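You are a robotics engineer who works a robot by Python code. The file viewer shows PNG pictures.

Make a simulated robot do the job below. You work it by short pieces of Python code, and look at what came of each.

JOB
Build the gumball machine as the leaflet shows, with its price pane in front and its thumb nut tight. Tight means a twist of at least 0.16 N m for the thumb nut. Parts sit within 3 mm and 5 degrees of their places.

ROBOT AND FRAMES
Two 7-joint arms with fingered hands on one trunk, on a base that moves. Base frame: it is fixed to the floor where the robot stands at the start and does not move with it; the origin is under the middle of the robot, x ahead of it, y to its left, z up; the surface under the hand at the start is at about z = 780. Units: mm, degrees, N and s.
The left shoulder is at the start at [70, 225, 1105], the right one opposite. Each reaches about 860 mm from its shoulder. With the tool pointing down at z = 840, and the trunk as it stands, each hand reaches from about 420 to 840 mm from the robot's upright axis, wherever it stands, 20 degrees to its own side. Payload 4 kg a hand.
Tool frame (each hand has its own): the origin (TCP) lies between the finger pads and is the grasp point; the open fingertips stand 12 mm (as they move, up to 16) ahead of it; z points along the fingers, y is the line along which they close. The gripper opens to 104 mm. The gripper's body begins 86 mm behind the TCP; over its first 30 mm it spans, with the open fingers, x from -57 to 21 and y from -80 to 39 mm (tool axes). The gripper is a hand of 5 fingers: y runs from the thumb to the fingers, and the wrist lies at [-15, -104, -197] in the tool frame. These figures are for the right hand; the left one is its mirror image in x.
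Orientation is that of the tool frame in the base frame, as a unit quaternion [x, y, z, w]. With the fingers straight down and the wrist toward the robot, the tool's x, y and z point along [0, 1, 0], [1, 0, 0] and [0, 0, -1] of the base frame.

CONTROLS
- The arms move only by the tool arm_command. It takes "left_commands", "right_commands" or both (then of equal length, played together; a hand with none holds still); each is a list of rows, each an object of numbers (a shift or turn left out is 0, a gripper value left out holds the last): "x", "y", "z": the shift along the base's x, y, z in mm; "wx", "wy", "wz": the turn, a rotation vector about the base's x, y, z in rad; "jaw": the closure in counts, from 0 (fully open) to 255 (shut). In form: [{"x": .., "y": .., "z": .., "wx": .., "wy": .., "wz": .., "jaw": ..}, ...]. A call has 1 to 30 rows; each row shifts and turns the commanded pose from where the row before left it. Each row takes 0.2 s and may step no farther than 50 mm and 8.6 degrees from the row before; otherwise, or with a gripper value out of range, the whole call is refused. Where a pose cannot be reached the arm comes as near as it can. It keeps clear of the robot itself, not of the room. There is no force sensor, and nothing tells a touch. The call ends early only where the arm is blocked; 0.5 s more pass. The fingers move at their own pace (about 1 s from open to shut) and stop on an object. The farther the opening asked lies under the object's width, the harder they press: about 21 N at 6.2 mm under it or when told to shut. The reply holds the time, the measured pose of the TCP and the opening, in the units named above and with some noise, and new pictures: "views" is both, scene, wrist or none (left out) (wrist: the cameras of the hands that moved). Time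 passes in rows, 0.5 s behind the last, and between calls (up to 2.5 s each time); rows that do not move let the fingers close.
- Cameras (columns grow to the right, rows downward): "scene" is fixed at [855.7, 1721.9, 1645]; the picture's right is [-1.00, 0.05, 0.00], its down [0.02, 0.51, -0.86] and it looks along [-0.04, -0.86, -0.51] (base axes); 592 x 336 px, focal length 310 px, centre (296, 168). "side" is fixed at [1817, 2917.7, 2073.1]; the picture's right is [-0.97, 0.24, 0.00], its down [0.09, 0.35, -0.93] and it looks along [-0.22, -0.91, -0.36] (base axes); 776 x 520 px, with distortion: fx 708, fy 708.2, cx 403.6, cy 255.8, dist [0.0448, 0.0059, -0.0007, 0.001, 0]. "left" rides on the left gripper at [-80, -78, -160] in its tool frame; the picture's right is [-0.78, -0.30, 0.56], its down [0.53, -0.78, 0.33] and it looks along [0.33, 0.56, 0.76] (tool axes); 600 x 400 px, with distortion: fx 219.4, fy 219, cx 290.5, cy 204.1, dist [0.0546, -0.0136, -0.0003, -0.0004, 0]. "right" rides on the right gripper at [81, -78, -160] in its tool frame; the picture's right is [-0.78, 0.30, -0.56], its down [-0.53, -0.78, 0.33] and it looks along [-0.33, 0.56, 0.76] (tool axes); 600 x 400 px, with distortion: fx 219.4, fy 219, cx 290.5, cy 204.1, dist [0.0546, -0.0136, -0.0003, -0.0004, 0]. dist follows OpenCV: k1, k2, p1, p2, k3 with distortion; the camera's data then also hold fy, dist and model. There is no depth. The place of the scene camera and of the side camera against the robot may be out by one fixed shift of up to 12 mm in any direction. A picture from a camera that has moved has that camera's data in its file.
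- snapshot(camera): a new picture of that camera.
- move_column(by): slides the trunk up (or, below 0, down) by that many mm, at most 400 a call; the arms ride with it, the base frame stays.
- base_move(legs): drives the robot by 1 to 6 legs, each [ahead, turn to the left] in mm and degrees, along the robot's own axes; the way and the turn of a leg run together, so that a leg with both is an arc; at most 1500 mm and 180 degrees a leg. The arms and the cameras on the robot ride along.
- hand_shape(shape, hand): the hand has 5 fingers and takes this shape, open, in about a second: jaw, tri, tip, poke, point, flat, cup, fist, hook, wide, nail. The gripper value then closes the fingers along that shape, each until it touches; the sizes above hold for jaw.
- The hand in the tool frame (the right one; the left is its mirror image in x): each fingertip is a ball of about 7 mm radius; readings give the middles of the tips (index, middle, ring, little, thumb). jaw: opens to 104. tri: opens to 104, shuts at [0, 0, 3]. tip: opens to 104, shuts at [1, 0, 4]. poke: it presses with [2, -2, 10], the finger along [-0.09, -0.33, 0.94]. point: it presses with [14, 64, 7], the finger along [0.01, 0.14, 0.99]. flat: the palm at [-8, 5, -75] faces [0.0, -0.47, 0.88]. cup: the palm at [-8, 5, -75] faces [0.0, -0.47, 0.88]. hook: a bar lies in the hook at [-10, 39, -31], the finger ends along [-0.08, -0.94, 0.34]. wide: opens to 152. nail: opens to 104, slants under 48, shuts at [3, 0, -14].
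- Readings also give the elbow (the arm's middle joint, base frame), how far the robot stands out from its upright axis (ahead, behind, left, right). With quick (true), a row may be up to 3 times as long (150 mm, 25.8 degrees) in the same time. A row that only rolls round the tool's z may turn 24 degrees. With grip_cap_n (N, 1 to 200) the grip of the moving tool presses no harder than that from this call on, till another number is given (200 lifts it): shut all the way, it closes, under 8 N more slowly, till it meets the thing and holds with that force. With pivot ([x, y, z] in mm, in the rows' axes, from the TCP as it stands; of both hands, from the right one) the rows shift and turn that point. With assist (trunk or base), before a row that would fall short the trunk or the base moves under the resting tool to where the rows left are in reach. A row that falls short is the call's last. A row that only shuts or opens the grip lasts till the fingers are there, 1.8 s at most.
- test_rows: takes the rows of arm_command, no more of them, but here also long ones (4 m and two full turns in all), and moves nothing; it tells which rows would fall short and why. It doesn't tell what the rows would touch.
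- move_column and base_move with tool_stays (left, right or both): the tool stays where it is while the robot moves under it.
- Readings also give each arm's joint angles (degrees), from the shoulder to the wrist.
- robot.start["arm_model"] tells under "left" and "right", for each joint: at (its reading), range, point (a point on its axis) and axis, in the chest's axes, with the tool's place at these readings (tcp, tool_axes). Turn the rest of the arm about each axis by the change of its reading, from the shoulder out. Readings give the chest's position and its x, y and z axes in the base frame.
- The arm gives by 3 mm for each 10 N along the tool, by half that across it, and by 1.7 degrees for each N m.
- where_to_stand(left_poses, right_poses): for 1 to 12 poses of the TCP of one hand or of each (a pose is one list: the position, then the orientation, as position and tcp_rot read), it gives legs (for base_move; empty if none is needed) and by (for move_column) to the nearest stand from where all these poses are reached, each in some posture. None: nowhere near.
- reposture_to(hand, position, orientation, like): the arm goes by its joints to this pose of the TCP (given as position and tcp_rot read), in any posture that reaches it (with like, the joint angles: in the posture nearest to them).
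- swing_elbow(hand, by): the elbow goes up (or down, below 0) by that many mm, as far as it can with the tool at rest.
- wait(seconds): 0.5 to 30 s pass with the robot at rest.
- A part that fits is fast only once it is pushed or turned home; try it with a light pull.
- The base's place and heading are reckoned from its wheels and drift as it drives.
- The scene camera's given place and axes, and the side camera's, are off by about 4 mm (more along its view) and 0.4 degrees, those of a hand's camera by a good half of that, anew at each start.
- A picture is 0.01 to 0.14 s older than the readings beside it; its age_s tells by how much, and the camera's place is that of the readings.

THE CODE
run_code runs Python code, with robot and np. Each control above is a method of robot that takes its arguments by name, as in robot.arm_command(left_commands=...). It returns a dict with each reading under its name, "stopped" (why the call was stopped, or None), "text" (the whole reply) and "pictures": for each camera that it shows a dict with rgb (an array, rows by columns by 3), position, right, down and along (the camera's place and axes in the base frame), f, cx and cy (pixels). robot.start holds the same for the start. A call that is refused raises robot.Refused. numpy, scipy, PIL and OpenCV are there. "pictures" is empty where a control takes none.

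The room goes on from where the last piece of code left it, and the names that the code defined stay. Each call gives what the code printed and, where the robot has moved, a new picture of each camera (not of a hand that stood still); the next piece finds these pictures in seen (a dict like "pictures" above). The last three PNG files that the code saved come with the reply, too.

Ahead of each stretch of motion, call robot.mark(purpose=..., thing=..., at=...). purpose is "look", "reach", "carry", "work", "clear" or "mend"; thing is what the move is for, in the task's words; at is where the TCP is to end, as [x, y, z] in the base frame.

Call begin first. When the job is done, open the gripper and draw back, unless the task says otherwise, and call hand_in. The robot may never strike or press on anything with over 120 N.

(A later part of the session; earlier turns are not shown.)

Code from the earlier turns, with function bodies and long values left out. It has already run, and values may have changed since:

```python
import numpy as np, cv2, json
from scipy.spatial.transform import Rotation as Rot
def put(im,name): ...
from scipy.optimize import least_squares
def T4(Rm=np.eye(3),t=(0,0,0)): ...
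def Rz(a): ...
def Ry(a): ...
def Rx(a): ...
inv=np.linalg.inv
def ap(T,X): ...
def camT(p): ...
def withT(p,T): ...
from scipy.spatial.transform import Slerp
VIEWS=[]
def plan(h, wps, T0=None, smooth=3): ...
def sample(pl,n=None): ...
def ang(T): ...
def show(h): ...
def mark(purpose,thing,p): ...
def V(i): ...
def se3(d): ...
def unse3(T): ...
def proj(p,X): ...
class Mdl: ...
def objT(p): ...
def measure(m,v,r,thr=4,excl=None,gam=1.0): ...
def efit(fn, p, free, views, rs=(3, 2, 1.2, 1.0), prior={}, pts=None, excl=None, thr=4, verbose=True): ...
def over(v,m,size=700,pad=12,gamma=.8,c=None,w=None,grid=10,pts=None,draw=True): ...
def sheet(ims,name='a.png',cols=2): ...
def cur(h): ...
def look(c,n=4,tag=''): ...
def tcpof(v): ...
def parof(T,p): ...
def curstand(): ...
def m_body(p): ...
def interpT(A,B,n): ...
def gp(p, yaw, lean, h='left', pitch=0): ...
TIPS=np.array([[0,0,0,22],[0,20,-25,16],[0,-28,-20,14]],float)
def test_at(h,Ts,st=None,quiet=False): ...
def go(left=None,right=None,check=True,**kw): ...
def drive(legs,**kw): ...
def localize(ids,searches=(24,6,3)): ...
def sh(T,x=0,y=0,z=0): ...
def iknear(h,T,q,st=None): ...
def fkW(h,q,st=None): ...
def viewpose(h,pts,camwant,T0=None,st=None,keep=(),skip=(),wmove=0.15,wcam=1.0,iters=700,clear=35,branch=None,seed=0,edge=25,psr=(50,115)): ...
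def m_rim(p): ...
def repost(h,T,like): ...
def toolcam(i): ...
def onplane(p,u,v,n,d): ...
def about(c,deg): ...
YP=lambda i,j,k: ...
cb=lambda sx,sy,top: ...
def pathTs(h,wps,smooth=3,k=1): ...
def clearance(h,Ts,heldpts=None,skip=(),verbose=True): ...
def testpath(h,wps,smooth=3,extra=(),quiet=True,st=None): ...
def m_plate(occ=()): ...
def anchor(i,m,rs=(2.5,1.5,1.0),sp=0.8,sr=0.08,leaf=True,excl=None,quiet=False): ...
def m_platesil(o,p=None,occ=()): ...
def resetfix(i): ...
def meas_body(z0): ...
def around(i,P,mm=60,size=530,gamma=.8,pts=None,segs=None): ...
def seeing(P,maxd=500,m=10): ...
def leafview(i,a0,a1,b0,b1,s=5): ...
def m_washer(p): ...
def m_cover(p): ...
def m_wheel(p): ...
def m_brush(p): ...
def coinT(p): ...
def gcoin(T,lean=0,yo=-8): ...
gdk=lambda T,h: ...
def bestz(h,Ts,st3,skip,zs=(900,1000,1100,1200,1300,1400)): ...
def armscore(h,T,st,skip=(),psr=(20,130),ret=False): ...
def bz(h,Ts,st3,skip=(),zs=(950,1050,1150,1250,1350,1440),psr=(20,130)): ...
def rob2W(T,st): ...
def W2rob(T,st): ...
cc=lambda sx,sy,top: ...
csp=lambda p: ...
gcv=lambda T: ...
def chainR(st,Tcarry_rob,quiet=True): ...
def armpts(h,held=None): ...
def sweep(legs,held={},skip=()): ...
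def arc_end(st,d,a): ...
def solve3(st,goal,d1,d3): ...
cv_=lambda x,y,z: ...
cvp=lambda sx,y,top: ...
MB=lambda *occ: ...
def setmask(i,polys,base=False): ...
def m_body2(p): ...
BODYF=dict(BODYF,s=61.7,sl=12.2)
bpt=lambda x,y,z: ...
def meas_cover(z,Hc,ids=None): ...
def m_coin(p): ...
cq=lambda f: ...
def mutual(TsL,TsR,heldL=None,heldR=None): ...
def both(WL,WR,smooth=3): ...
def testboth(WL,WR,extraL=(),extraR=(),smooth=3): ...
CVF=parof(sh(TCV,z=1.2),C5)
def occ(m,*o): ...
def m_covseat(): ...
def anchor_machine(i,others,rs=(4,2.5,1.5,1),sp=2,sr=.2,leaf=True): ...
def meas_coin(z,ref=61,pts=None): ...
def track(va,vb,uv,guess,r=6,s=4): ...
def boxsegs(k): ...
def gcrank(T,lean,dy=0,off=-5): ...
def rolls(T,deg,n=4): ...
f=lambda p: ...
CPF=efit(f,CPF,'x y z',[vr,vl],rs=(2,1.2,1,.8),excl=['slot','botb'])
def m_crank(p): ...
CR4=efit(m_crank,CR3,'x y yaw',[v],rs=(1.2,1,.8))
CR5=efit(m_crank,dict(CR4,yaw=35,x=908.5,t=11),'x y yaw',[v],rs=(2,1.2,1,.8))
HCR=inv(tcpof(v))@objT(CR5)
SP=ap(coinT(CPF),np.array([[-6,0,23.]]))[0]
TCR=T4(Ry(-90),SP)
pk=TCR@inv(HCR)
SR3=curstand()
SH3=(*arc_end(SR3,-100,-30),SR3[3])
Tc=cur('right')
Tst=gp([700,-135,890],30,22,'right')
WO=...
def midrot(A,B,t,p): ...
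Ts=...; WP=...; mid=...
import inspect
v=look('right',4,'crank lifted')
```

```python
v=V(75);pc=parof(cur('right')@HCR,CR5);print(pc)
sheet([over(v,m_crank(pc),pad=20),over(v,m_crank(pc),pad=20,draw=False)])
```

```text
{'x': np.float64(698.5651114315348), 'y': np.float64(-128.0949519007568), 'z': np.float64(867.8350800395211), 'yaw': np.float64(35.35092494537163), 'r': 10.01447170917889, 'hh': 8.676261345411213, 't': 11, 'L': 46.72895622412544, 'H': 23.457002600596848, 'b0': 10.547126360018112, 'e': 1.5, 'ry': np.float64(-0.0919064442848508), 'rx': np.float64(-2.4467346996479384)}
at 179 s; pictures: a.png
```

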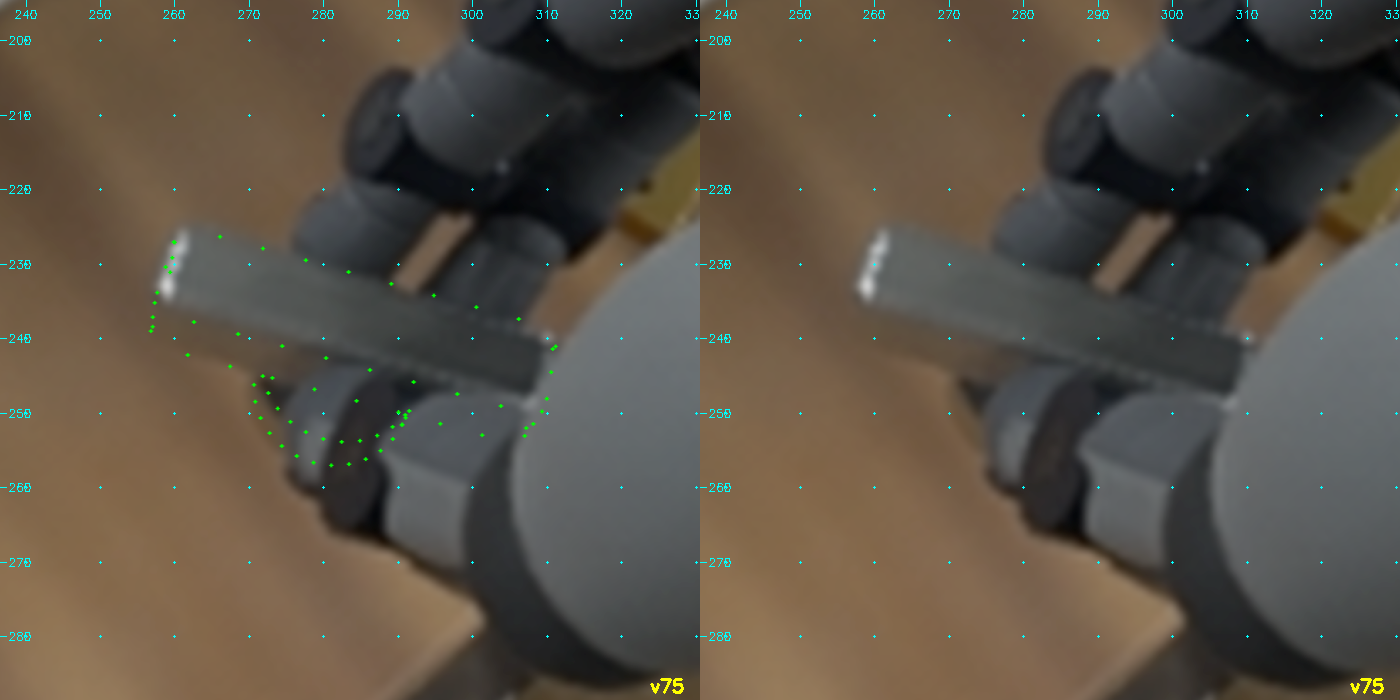

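```python
mark('carry','crank',pk)
r=drive([[-100,-30]],tool_stays='right')
a=look('right',4,'H again R');b=look('left',4,'H again L')
localize([a['id'],b['id']])
show('right');show('left')
```

```text
time_s: 183.9
 ['trunk travel left (down, up): [-633.0, 307.0]', 'robot x, y, heading: [2.2, 0.7, 32.3]', 'stands out: [715.0, 270.0, 598.0, 540.0]']
stand [  -0.9    4.4   11.3 1138.2]
view 76 right H again R
view 77 left H again L
shift [-1.28, 7.33, 0.8] +- [0.5, 0.5, 0.06] n [189, 266] med 0.02 fix [[-0.14, 0.12, 1.37, -0.02, 0.02, -0.01], [-0.0, -0.03, 0.08, 0.05, -0.01, -0.05]] stand [   0.2    4.8   12.1 1138.2]
right W [ 700.  -129.4  889.5] ypr [30.3  0.3 22.2] w 7.9 q [69.5, 50.6, -68.5, 70.7, 98.5, -53.7, -0.4] elbow [ 374.4 -394.7 1062.4]
left W [419.4 326.  888.5] ypr [-61.3   7.9  -0. ] w 57.8 q [105.4, 67.2, -121.6, 107.2, -49.8, 39.7, 121.1] elbow [  94.6  557.  1165.9]
at 184 s; pictures: scene, right, left, side
```

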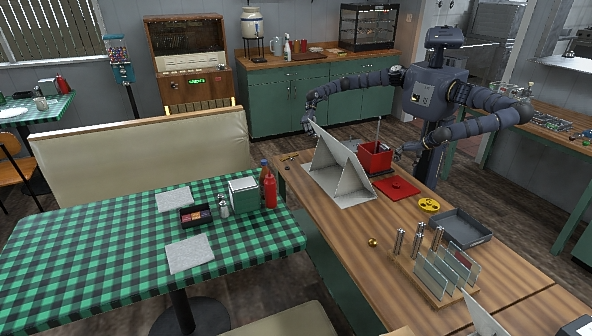

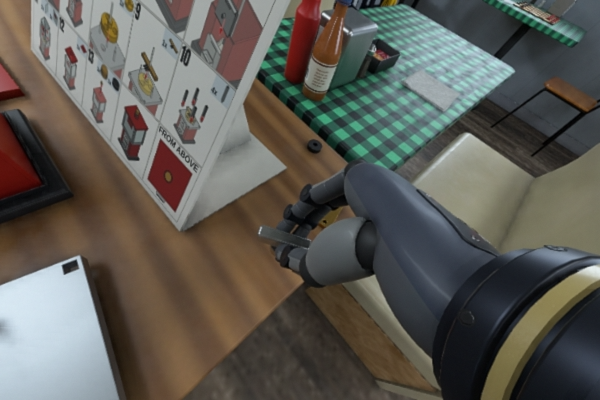

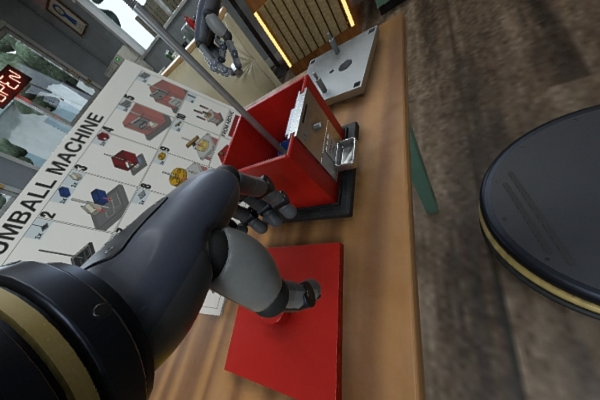

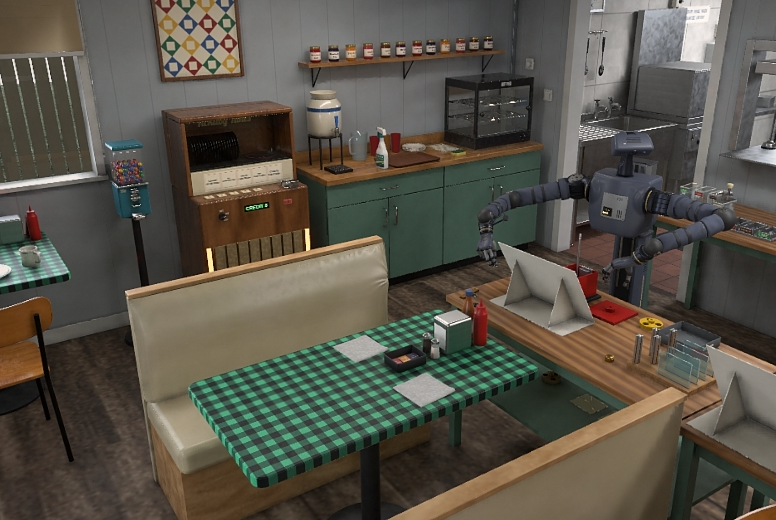

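```python
T0=cur('right')
WP=[(midrot(T0,pk,.65,[550,-50,928]),45,None),(midrot(T0,pk,.97,[385,85,895]),42,None),(sh(pk,x=-38,y=-12),25,None),(sh(pk,x=-22),12,None)]
ok,Ts=testpath('right',WP,extra=[sh(pk,x=-10),pk,sh(pk,x=3)],quiet=False)
held=ap(HCR,np.array([[0,0,0],[0,23,12],[0,-23,12],[0,23,23],[0,-23,23]],float))
clearance('right',Ts,held)
print(pk.round(2),ang(pk))
```

```text
right every row is in reach
hand [114, 113, 113, 116, 123, 112, 103, 87, 72, 59, 46, 37, 44, 55, 55, 56, 52, 46, 41, 37, 36, 36]
held [90, 88, 83, 79, 80, 84, 90, 97, 108, 105, 91, 76, 66, 48, 24, 29, 31, 35, 38, 34, 27, 25]
[[ -0.4  -0.    0.9 408.5]
 [  0.9  -0.1   0.4 168.1]
 [  0.1   1.    0.  875.7]
 [  0.    0.    0.    1. ]] [24.8 92.4  5. ]
at 184 s; pictures: scene, side
```

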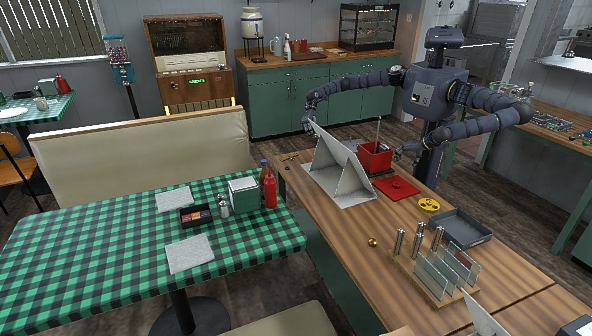

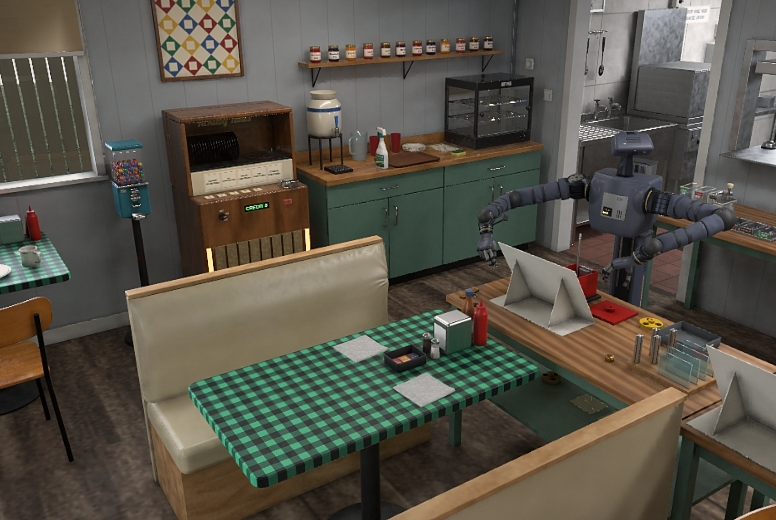

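```python
r=go(right=WP)
a=look('right',6,'crank hover R');b=look('left',6,'crank hover L')
ia,ib=a['id'],b['id']
pc=parof(cur('right')@HCR,CR5);print(pc)
sheet([over(V(ia),m_crank(pc),pad=40),over(V(ib),m_crank(pc),pad=40)])
```

```text
right W [386.5 168.3 875.2] ypr [24.7 92.3  4.9] w 8.3 q [-0.4, 5.1, -61.6, 89.9, -135.1, -65.5, 125.5] elbow [ 124.1 -211.8  810.1]
   err [ 0.   0.2 -0.5] [-0.1 -0.  -0.1] rows 21
view 78 right crank hover R
view 79 left crank hover L
{'x': np.float64(406.20223111189034), 'y': np.float64(174.64078314228652), 'z': np.float64(876.885940036631), 'yaw': np.float64(100.78202200896163), 'r': 10.01447170917889, 'hh': 8.676261345411213, 't': 11, 'L': 46.72895622412544, 'H': 23.457002600596848, 'b0': 10.547126360018112, 'e': 1.5, 'ry': np.float64(-89.92108675573765), 'rx': np.float64(-100.90488036083377)}
at 189 s; pictures: scene, right, side, a.png
```

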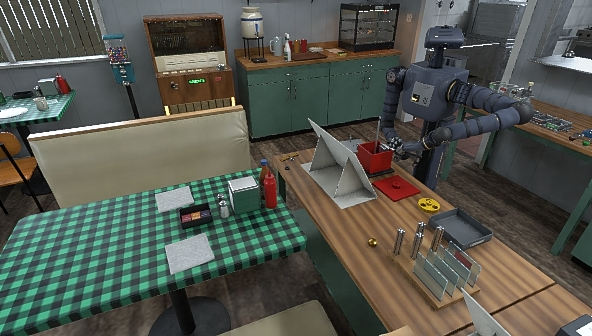

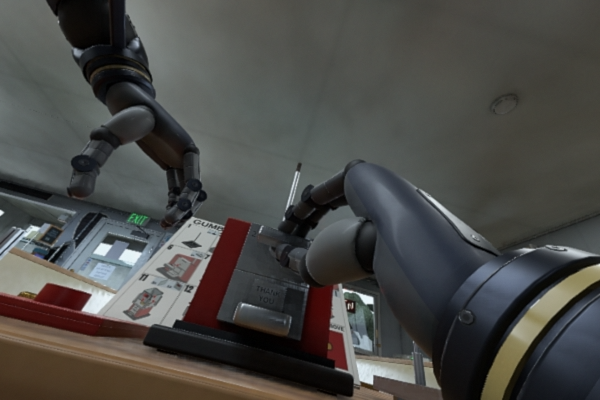

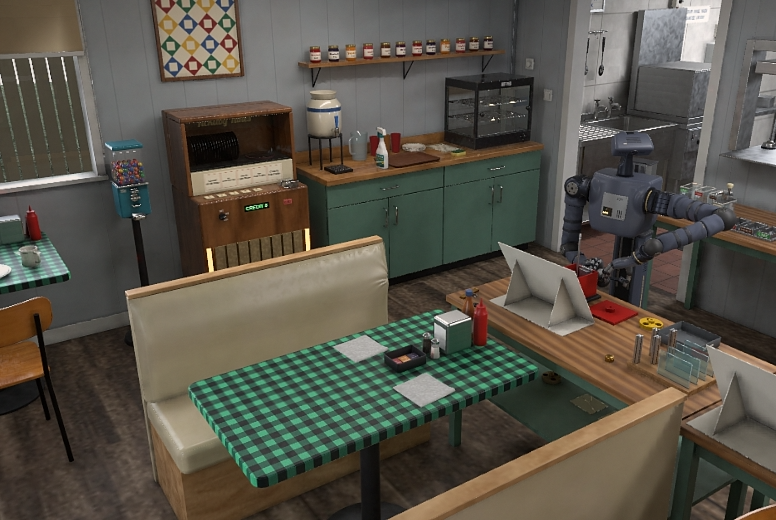

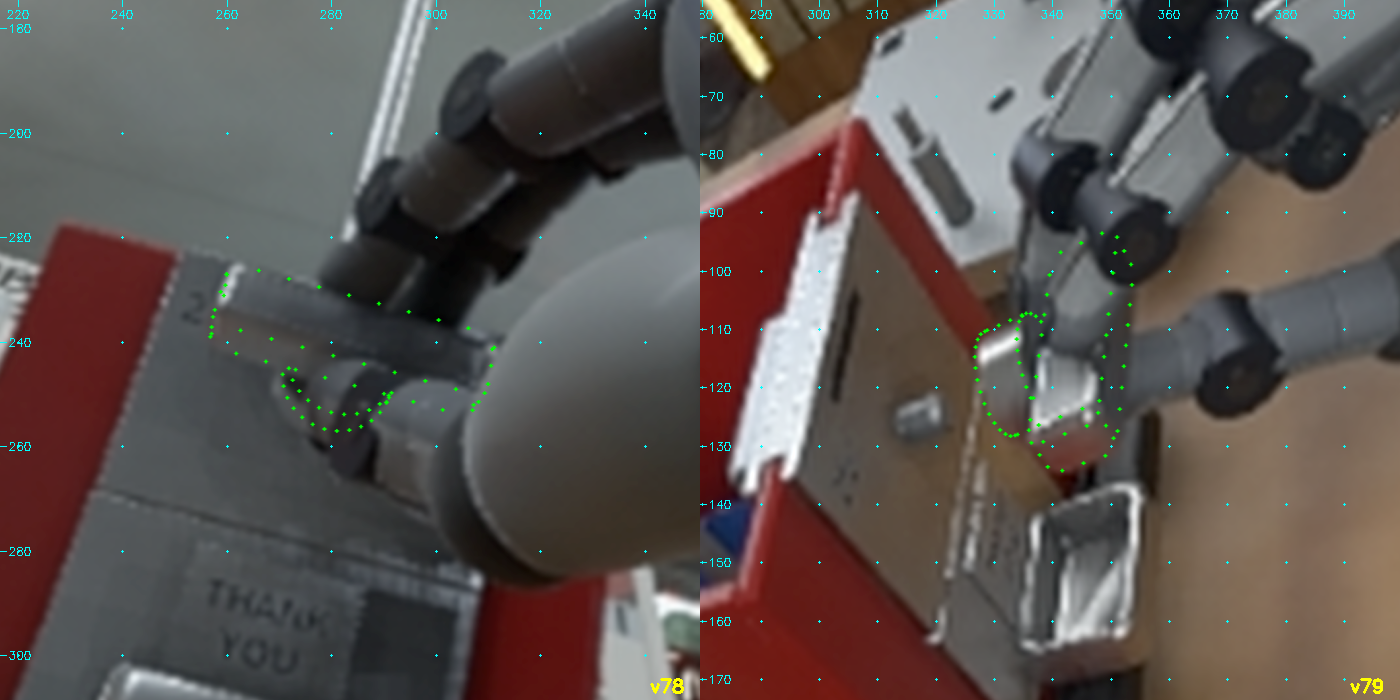

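```python
def md(fn,p,T0):
    # model with a small W-axes delta about its own origin
    def f(d):
        m=fn({**p,**{k:v for k,v in d.items() if k in p and k not in('x','y','z','yaw','rx','ry')}})
        m.T=dT(d,T0);return refin(m)
    return f
def dT(d,T0): return T4(Rz(d.get('az',0))@Ry(d.get('ay',0))@Rx(d.get('ax',0))@T0[:3,:3],T0[:3,3]+[d.get('dx',0),d.get('dy',0),d.get('dz',0)])
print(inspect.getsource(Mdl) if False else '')
import dis
print([k for k in dir(Mdl) if not k.startswith('__')])
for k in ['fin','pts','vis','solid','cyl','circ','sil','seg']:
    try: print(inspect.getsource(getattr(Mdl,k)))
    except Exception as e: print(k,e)
```

```text
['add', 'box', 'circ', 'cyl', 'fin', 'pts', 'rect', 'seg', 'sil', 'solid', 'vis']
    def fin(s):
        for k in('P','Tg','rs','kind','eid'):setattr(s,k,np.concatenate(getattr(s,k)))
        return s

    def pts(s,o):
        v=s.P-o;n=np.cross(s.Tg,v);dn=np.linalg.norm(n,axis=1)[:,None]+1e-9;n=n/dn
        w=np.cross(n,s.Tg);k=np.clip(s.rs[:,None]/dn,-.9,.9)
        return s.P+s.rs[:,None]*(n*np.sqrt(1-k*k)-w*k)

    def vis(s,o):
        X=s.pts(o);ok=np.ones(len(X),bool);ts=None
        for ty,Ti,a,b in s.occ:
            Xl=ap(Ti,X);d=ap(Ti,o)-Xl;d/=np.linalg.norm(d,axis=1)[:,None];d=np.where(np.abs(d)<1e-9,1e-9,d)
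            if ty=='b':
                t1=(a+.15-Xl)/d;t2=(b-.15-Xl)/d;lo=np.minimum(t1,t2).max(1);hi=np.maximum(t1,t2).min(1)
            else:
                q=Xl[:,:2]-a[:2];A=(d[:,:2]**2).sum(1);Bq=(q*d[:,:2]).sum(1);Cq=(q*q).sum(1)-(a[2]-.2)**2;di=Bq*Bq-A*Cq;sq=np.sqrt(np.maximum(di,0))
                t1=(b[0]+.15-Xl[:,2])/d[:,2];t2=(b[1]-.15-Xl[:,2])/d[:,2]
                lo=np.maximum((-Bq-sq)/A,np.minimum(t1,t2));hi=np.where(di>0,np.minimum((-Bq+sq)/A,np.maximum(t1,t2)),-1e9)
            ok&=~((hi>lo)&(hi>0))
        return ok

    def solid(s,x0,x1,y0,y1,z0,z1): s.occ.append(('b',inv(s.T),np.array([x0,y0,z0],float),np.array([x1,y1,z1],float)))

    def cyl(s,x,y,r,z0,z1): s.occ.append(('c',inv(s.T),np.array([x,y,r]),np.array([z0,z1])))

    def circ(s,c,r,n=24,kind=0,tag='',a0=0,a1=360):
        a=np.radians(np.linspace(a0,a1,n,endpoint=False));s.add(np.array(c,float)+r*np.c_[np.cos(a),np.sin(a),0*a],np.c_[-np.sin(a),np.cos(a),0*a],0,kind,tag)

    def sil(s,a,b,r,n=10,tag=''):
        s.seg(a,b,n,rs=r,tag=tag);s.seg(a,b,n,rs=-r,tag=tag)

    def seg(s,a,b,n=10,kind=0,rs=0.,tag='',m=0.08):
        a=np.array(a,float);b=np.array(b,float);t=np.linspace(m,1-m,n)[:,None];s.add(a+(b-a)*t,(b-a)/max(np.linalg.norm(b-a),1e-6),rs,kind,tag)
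at 189 s; pictures: none, as the robot has not moved
```

```python
_objT0=objT
def objT(p):
    if 'T0' in p: return dT(p,p['T0'])
    return _objT0(p)
def withpose(p,T): return dict(p,T0=T.copy(),dx=0.,dy=0.,dz=0.,ax=0.,ay=0.,az=0.)
pc=withpose(CR5,cur('right')@HCR)
setmask(79,[[(330,75),(365,30),(420,60),(460,110),(400,135),(355,140),(325,135),(326,105)]],base=True)
anchor_machine(78,[m_crank(pc)]);anchor_machine(79,[m_crank(pc)])
def joinm(*ms):
    m=Mdl();m.T=np.eye(4)
    m.P=np.concatenate([k.P for k in ms]);m.Tg=np.concatenate([k.Tg for k in ms]);m.rs=np.concatenate([k.rs for k in ms]);m.kind=np.concatenate([k.kind for k in ms]);m.eid=np.concatenate([k.eid for k in ms]);m.occ=sum([list(k.occ) for k in ms],[])
    return m
mm=joinm(m_body(BODYF),m_coin(CPF),m_crank(pc),m_covseat())
sheet([over(V(78),mm,pad=5,size=800),over(V(79),mm,c=(322,125),w=100,size=800)])
print(tcpof(V(78))[:3,3],cur('right')[:3,3])
```

```text
anchor 78 n [25, 39] 106 shift W [0.68, -0.53, 0.61] rot [-0.06, 0.0, -0.14] med 0.03
anchor 79 n [99, 19] 266 shift W [0.03, -0.81, 1.5] rot [-0.02, 0.12, -0.19] med 0.02
[387.3 167.6 875.7] [386.5 168.3 875.2]
at 189 s; pictures: a.png
```

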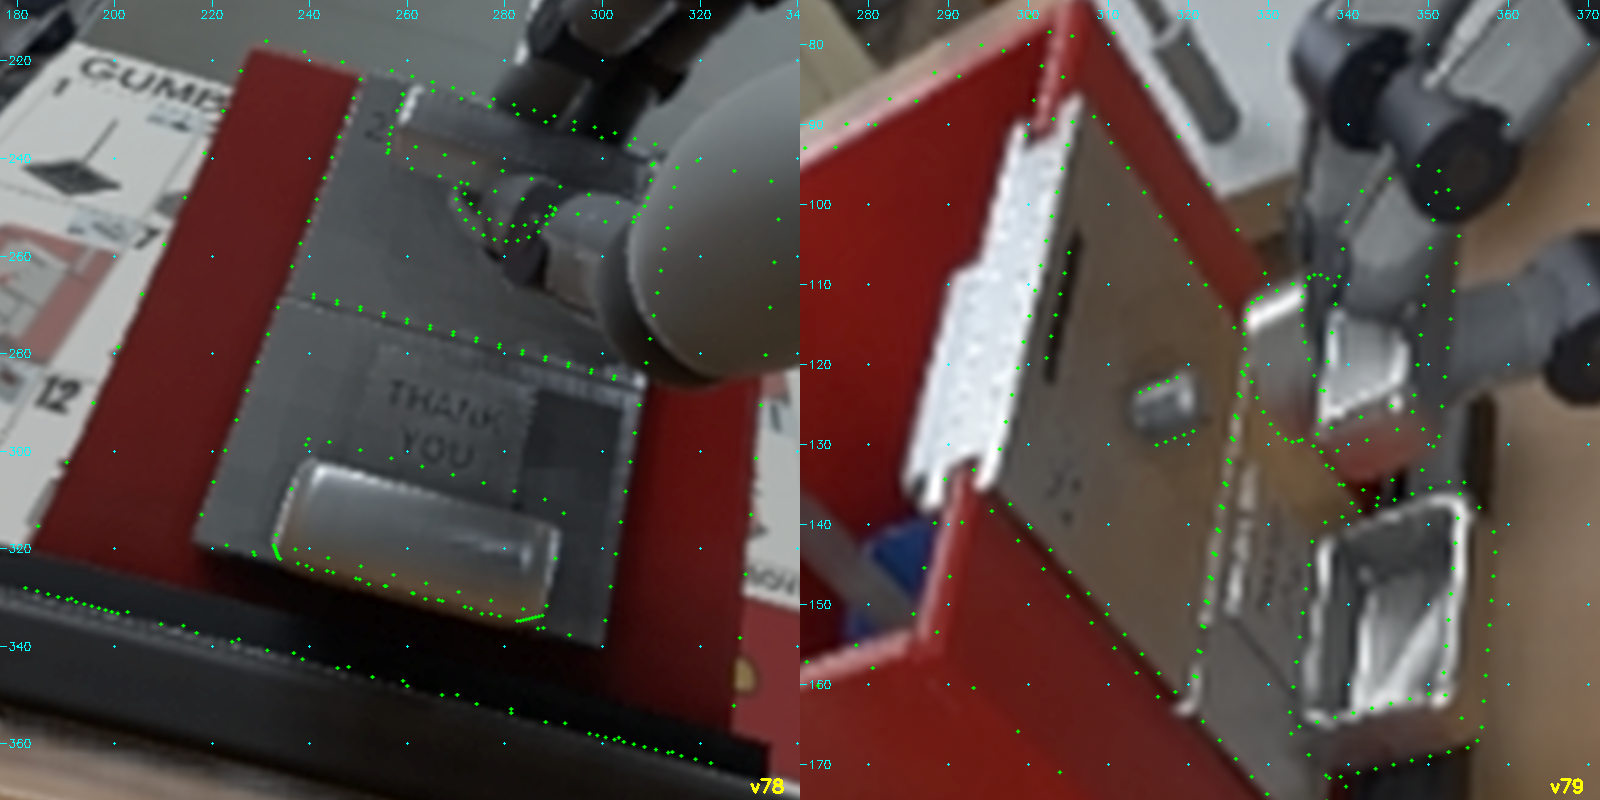

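```python
for i in (78,79):
    anchor(i,[occ(m_body(BODYF),m_cover(CVF),m_coin(CPF),m_crank(pc)),occ(m_covseat(),m_crank(pc)),occ(m_coin(CPF),m_body(BODYF),m_crank(pc))],rs=(2,1.5,1),sp=1.5,sr=.15,excl=['o0','cup','gr','botb','topb','vb','vg','slot'],leaf=(i==79))
VIEWS[79]['raw']['mask']=np.zeros((400,600),np.uint8);setmask(79,[[(333,75),(365,30),(420,60),(460,110),(400,135),(349,130),(349,113),(336,112)]],base=False)
ims=[over(V(79),m_crank(pc),c=(335,120),w=50,draw=False),over(V(78),m_crank(pc),c=(282,242),w=70,draw=False,gamma=.6)]
pc2=efit(m_crank,pc,'dx dy dz ax ay az',[V(78),V(79)],rs=(2,1.2,1),prior=dict(dx=1.5,dy=1.5,dz=1.5,ax=2,ay=2,az=2))
mm=joinm(m_coin(CPF),m_crank(pc2))
ims+=[over(V(79),mm,c=(335,120),w=50),over(V(78),mm,c=(282,242),w=70,gamma=.6)]
sheet(ims);print(objT(pc2).round(2),SP)
```

```text
anchor 78 n [24, 39, 28] 0 shift W [2.09, -3.08, -8.72] rot [2.38, 0.11, 0.72] med 0.22
anchor 79 n [89, 19, 51] 266 shift W [0.3, -0.15, 0.0] rot [-0.01, 0.0, 0.0] med 0.02
dx=0.91(0.16) dy=-1.95(0.17) dz=-2.43(0.23) ax=5.47(0.72) ay=2.97(0.93) az=-1.15(0.54)
   n/medres: [(78, 34, 0.28), (79, 53, 0.32)]
[[  0.1   0.   -1.  407.1]
 [ -0.1   1.    0.  172.7]
 [  1.    0.1   0.1 874.5]
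 [  0.    0.    0.    1. ]] [428.2 174.5 877.3]
at 189 s; pictures: a.png
```

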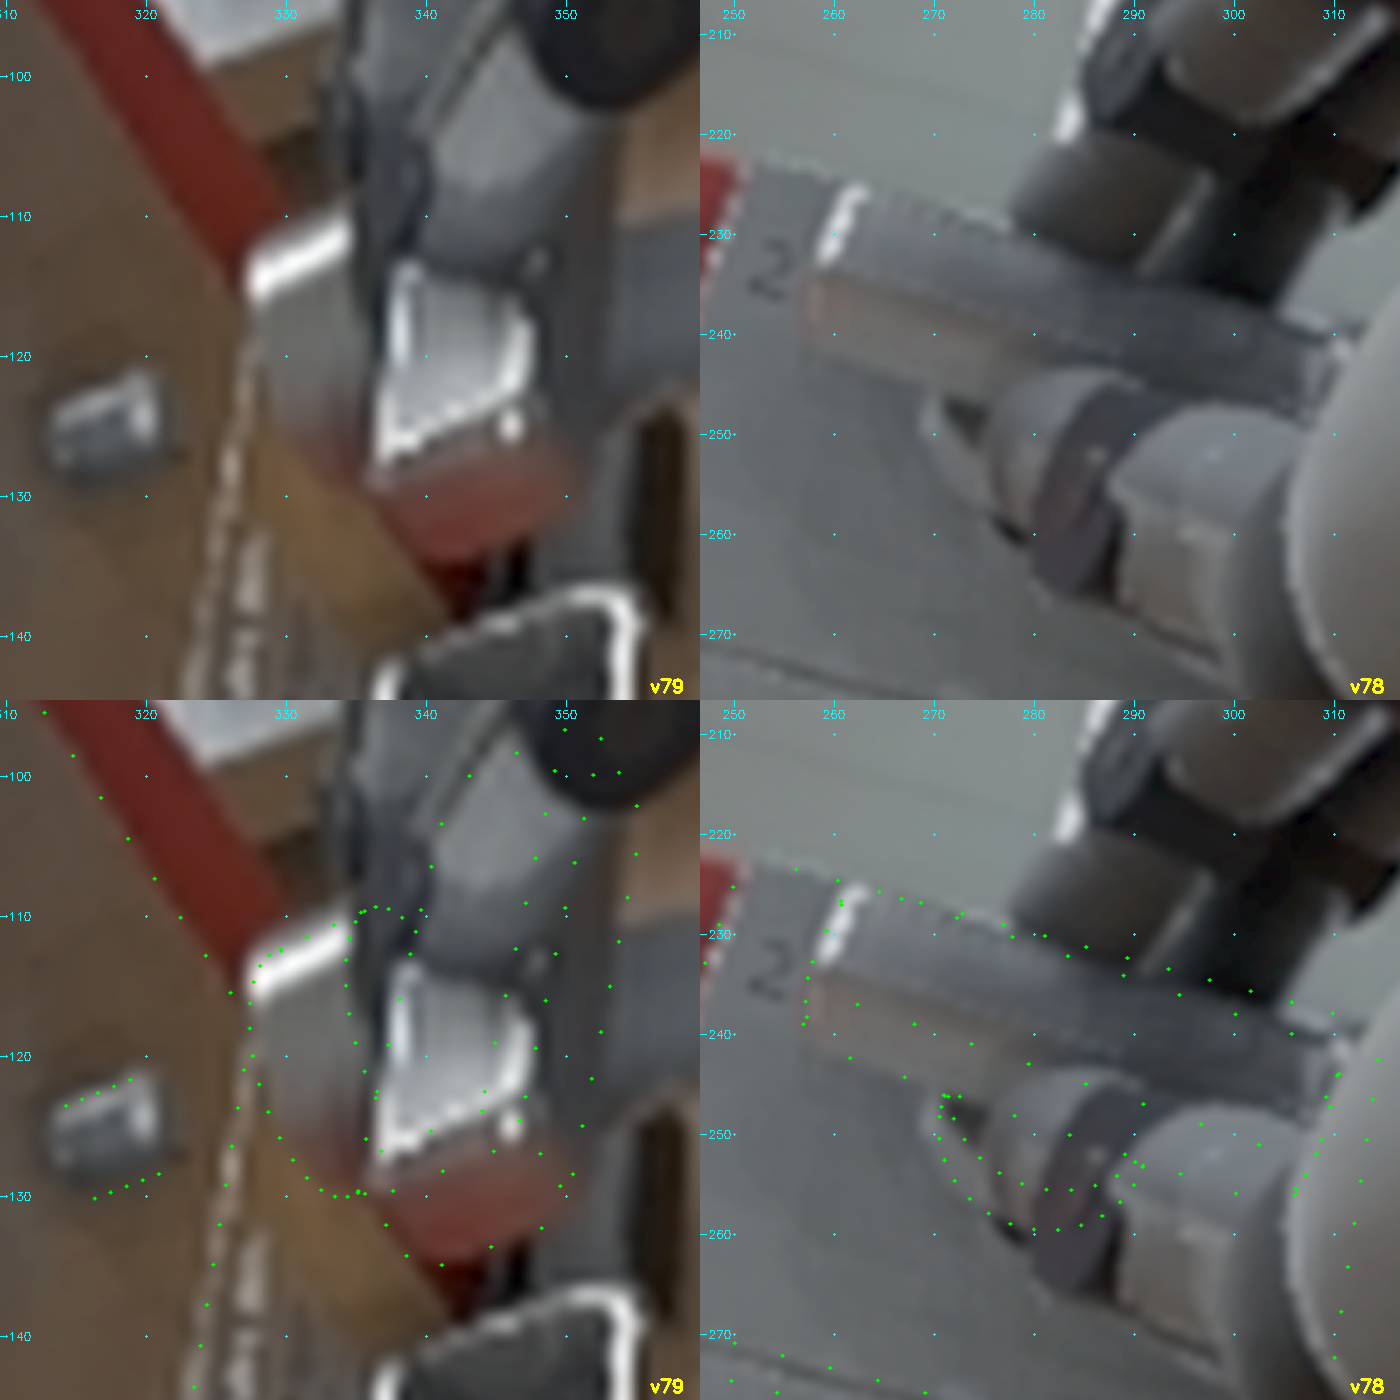

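```python
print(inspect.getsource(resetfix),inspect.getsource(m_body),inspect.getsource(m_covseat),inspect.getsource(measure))
resetfix(78)
anchor_machine(78,[m_crank(pc)])
mm=joinm(m_body(BODYF),m_coin(CPF),m_crank(pc),m_covseat())
sheet([over(V(78),mm,c=(245,245),w=70),over(V(78),mm,c=(215,310),w=70),over(V(78),mm,c=(305,320),w=80),over(V(78),mm,c=(250,290),w=240)])
```

```text
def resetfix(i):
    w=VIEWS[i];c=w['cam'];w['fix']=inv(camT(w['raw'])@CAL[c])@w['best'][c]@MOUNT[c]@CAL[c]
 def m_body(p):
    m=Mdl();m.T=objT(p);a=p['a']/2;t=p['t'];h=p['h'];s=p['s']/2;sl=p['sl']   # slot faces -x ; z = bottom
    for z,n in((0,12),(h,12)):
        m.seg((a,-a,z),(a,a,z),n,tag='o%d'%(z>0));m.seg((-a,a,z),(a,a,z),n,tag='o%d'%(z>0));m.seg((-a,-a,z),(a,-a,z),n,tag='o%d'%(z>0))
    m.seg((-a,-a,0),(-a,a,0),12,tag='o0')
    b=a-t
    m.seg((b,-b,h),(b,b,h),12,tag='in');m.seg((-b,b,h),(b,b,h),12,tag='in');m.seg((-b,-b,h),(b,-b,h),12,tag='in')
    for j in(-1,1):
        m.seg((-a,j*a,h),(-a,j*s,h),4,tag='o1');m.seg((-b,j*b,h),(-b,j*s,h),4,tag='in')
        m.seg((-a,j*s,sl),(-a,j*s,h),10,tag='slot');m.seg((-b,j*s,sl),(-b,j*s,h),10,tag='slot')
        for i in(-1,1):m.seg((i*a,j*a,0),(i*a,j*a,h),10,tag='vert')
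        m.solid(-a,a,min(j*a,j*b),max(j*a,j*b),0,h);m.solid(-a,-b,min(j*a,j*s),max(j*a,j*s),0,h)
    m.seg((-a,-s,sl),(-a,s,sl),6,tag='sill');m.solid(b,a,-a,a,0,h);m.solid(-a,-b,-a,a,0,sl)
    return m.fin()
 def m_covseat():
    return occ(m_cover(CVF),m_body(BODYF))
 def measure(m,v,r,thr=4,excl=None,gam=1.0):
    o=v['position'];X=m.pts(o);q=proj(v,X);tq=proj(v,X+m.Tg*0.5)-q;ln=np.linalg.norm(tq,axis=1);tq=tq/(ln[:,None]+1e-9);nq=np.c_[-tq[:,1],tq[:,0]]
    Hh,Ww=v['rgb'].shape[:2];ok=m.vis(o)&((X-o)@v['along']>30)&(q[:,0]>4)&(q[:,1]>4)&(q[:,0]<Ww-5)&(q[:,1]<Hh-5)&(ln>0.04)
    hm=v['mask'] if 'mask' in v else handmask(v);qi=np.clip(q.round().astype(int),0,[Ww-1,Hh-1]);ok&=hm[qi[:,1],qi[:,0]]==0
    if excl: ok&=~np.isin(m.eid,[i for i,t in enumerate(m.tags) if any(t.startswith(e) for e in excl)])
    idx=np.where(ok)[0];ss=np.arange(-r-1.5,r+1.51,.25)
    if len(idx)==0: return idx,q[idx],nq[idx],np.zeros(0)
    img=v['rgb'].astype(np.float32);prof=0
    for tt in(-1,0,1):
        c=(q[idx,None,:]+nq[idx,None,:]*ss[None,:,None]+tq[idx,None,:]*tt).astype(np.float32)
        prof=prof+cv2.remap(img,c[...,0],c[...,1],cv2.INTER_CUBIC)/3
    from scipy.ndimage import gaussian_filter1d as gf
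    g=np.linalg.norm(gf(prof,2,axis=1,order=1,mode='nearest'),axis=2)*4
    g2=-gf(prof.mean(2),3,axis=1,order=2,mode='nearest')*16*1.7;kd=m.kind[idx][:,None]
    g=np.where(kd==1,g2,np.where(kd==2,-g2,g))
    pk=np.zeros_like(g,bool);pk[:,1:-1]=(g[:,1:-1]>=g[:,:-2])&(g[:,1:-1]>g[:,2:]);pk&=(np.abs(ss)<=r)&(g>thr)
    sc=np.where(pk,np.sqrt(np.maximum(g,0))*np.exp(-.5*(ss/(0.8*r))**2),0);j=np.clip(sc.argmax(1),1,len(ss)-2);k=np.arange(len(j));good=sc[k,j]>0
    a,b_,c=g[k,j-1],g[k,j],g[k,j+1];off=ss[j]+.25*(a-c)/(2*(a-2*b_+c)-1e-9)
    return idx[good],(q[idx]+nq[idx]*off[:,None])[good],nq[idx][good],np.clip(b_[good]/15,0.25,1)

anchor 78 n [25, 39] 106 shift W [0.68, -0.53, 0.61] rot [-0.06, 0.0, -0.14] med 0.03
at 189 s; pictures: a.png
```

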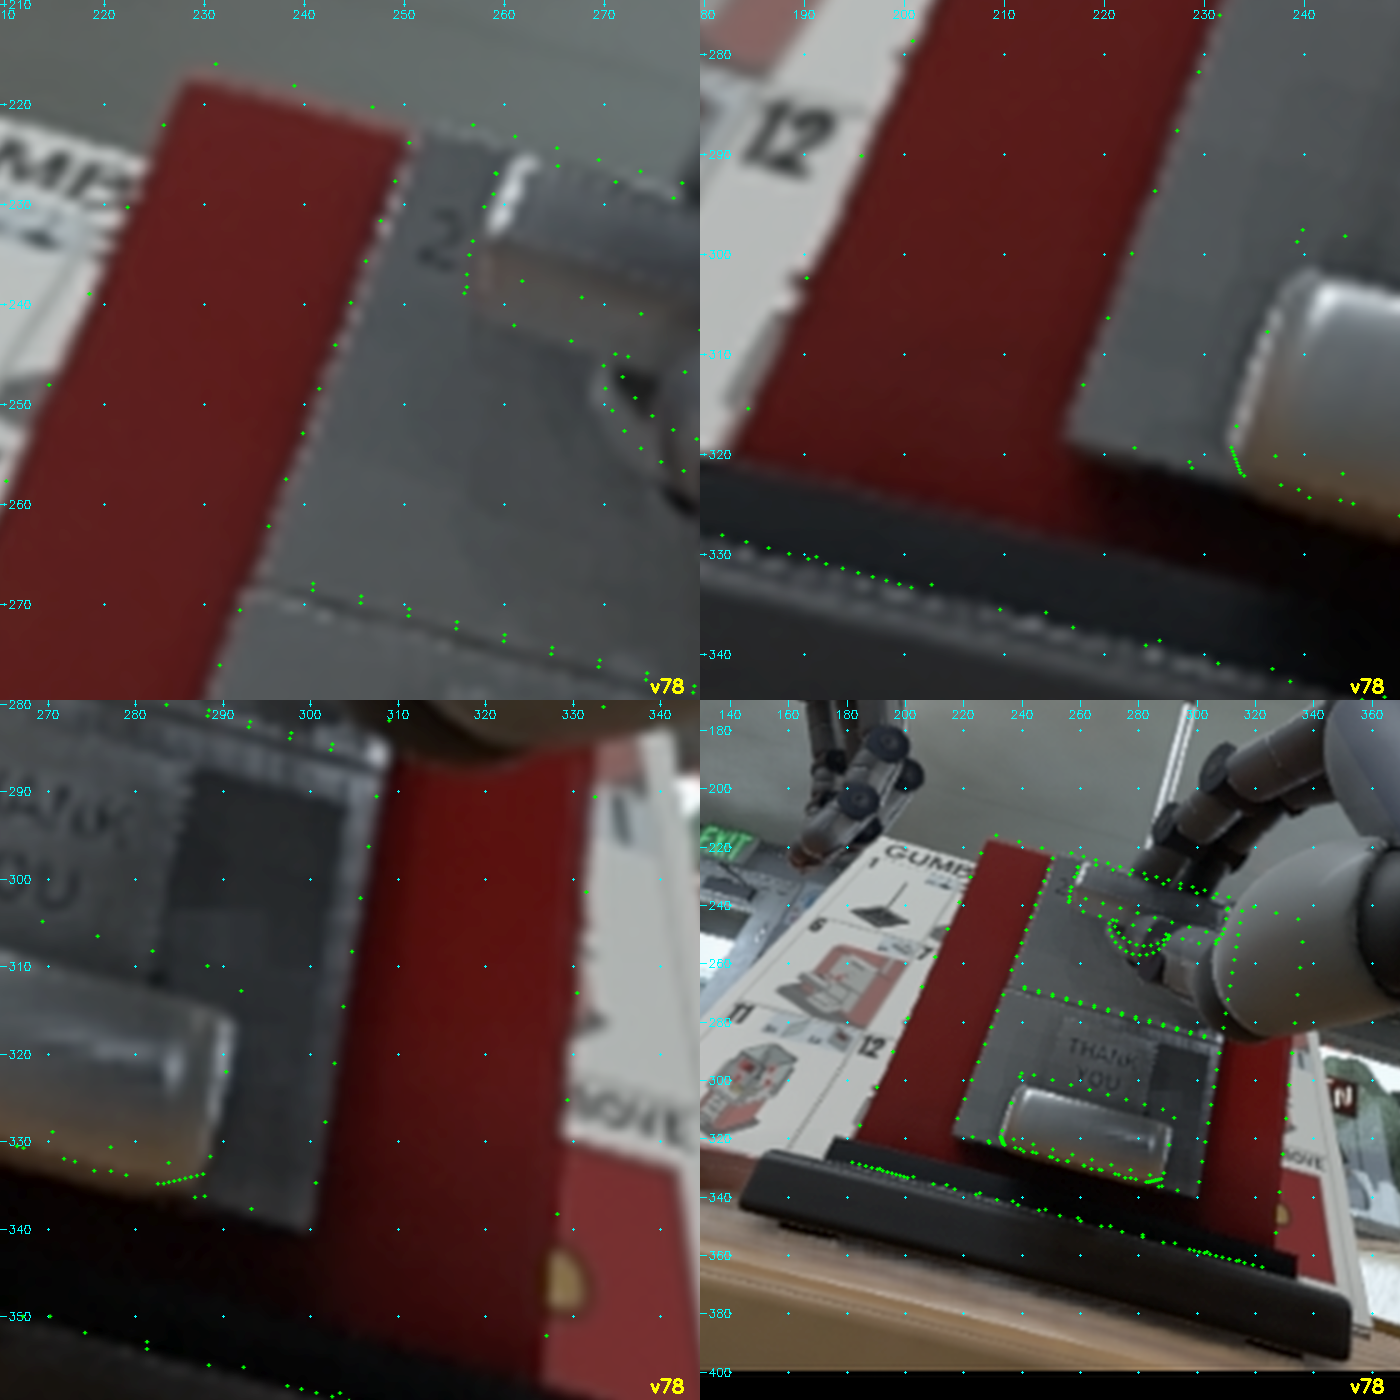

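```python
print(BODYF,CVF)
def anchor_pts(i,pts,ms=(),r=1.2,sp=3,sr=.12,excl=None,it=2):
    tot=np.eye(4)
    for k in range(it):
        v=V(i);mm=[measure(m,v,r,4,excl) for m in ms] if k else []
        def f(x):
            w=withT(v,camT(v)@se3(x));o=[((proj(w,m.pts(w['position'])[idx])-q)*n).sum(1)*wt/0.3 for m,(idx,q,n,wt) in zip(ms,mm) if len(idx)]
            o+=[(proj(w,np.array(X,float))[0]-uv)/sg for X,uv,sg in pts]
            y=unse3(tot@se3(x));return np.concatenate(o+[y[:3]/sp,y[3:]/sr])
        so=least_squares(f,np.zeros(6),loss='soft_l1');tot=tot@se3(so.x);VIEWS[i]['fix']=VIEWS[i].get('fix',np.eye(4))@se3(so.x)
    v=V(i);print('anchor',i,'shift W',(camT(v)[:3,:3]@unse3(tot)[:3]).round(2).tolist(),'rot',unse3(tot)[3:].round(2).tolist(),'res',[(proj(v,np.array(X,float))[0]-uv).round(1).tolist() for X,uv,sg in pts])
    return v
TB=objT(BODYF);a_=BODYF['a']/2;TC=coinT(CPF);w_=CPF['w']/2;t_=CPF['t']/2
P78=[(ap(TB,[-a_,a_,BODYF['h']]),(228.0,217.3),.4),(ap(TC,[-t_,w_,0]),(234,268.3),.5),(ap(TC,[-t_,-w_,0]),(308.5,287.5),.6),(ap(TC,[-t_,w_,52]),(251.3,221.8),.5)]
ms=[occ(m_body(BODYF),m_cover(CVF),m_coin(CPF),m_crank(pc)),occ(m_covseat(),m_crank(pc)),occ(m_coin(CPF),m_body(BODYF),m_crank(pc))]
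EXM=['o0','cup','gr','botb','topb','vb','vg','slot','sill']
anchor_pts(78,P78,ms,excl=EXM,it=3)
mm=joinm(m_body(BODYF),m_coin(CPF),m_crank(pc),m_covseat())
sheet([over(V(78),mm,c=(245,245),w=70),over(V(78),mm,c=(215,310),w=70),over(V(78),mm,c=(305,320),w=80),over(V(79),mm,c=(310,125),w=90)])
```

```text
{'x': 494.22113964884505, 'y': 174.438816633309, 'z': 797.5563354201141, 'yaw': -0.07264038318628552, 'a': 125.35110973491784, 't': 4.956297292070933, 'h': 109.32512308803572, 's': 61.7, 'sl': 12.2, 'rx': -0.10279853154328063, 'ry': 0.010286462688083989} {'x': np.float64(434.00009168982007), 'y': np.float64(174.40506876762709), 'z': np.float64(809.9000000000001), 'yaw': np.float64(-0.1), 'w': 73.60930682529927, 't': 11.736833157795857, 'h': 43.80961051179526, 'g': 6.130309337978669, 'd': 6.99980097956401, 'cl': 26.60298560110923, 'cw': 43.31268508250894, 'c0': 0, 'ch': 15.53717137172662, 'rx': np.float64(0.0), 'ry': np.float64(0.0)}
anchor 78 shift W [0.2, -0.71, -0.15] rot [0.48, 0.01, 0.14] res [[0.2, -0.4], [0.1, -0.3], [-0.6, 0.4], [-0.3, 0.3]]
at 189 s; pictures: a.png
```

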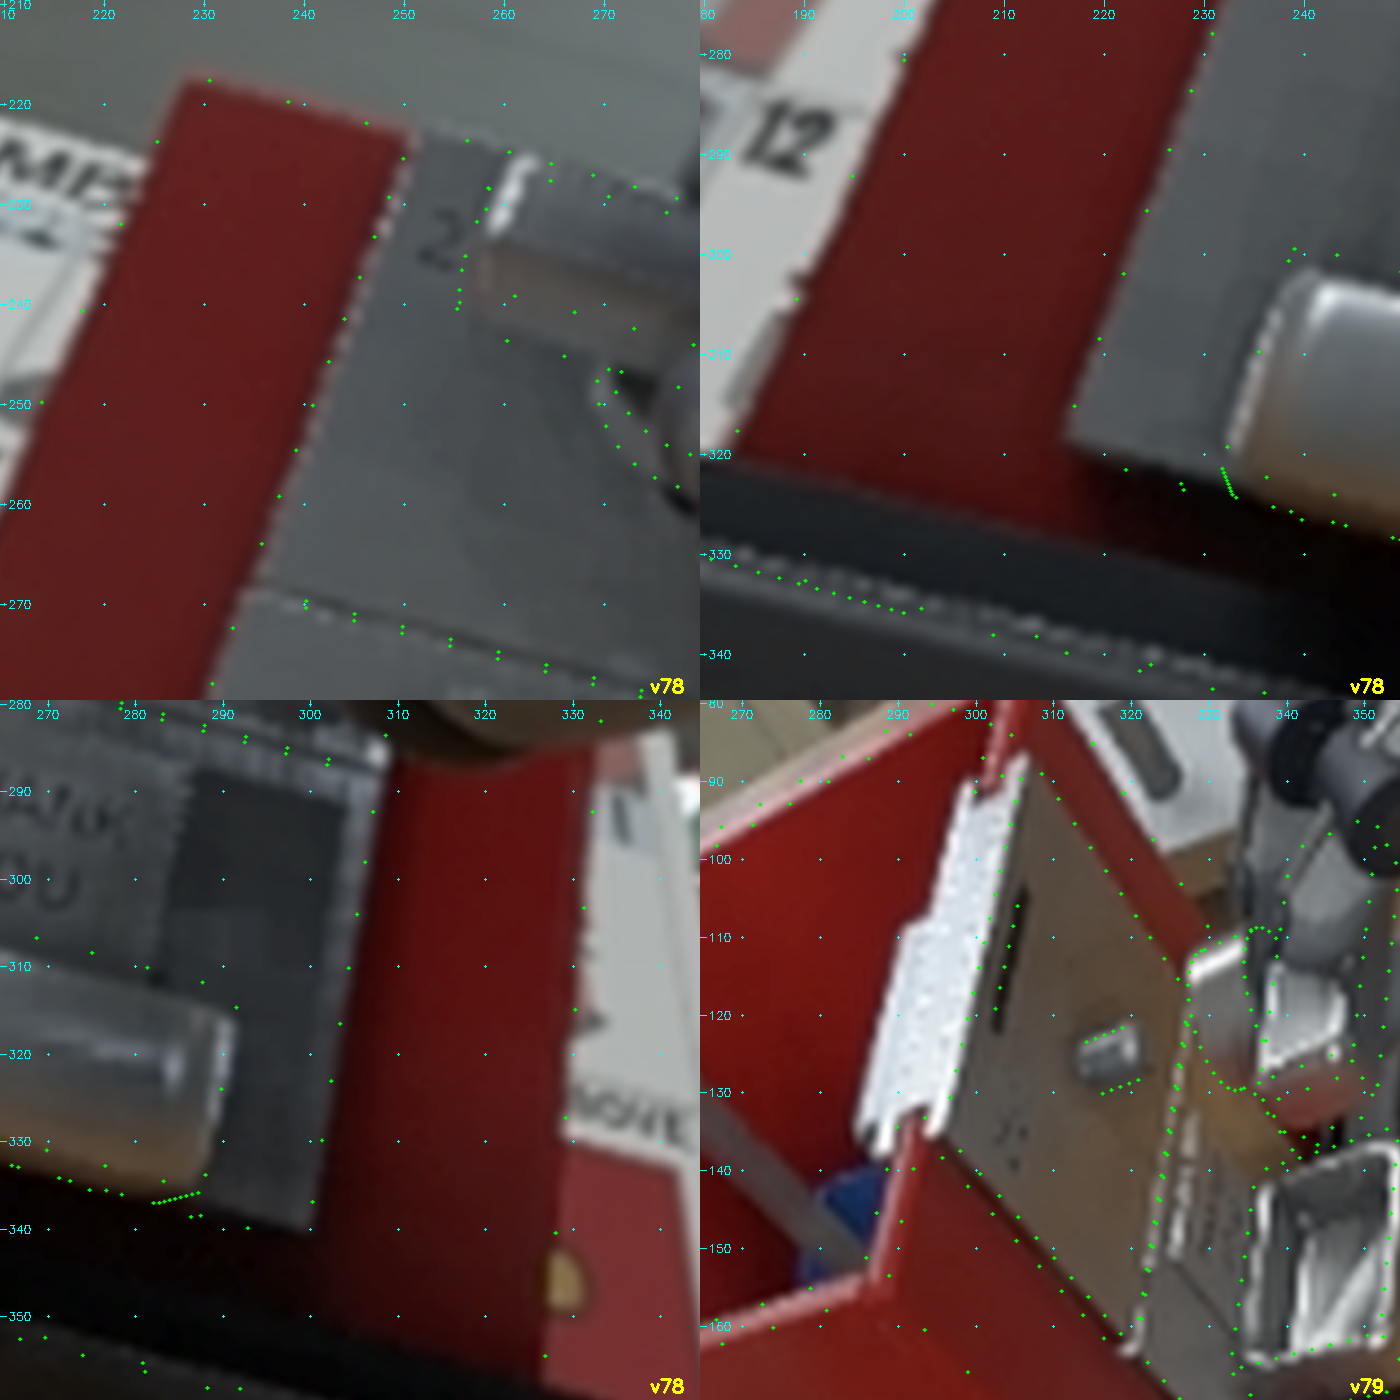

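```python
pcA=withpose(CR5,tcpof(V(78))@HCR);print(pcA['T0'][:3,3])
pc2=efit(m_crank,pcA,'dx dy dz ax ay az',[V(78),V(79)],rs=(2,1.2,1),prior=dict(dx=1.5,dy=1.5,dz=1.5,ax=2,ay=2,az=2))
mm=joinm(m_coin(CPF),m_crank(pc2))
sheet([over(V(79),mm,c=(335,120),w=50),over(V(78),mm,c=(282,242),w=70,gamma=.6),over(V(75),m_crank(withpose(CR5,tcpof(V(75))@inv(tcpof(V(78)))@objT(pc2))),c=(282,242),w=70,gamma=.6),over(V(79),m_crank(pc2),c=(318,125),w=24,draw=False)]);print(objT(pc2).round(3),SP)
```

```text
[406.5 173.8 878.8]
dx=-1.21(0.18) dy=-0.21(0.23) dz=-1.91(0.37) ax=2.20(0.82) ay=4.48(1.15) az=-4.77(0.63)
   n/medres: [(78, 31, 0.47), (79, 47, 0.3)]
[[  0.1   0.1  -1.  405.3]
 [ -0.    1.    0.1 173.6]
 [  1.    0.    0.1 876.9]
 [  0.    0.    0.    1. ]] [428.2 174.5 877.3]
at 189 s; pictures: a.png
```

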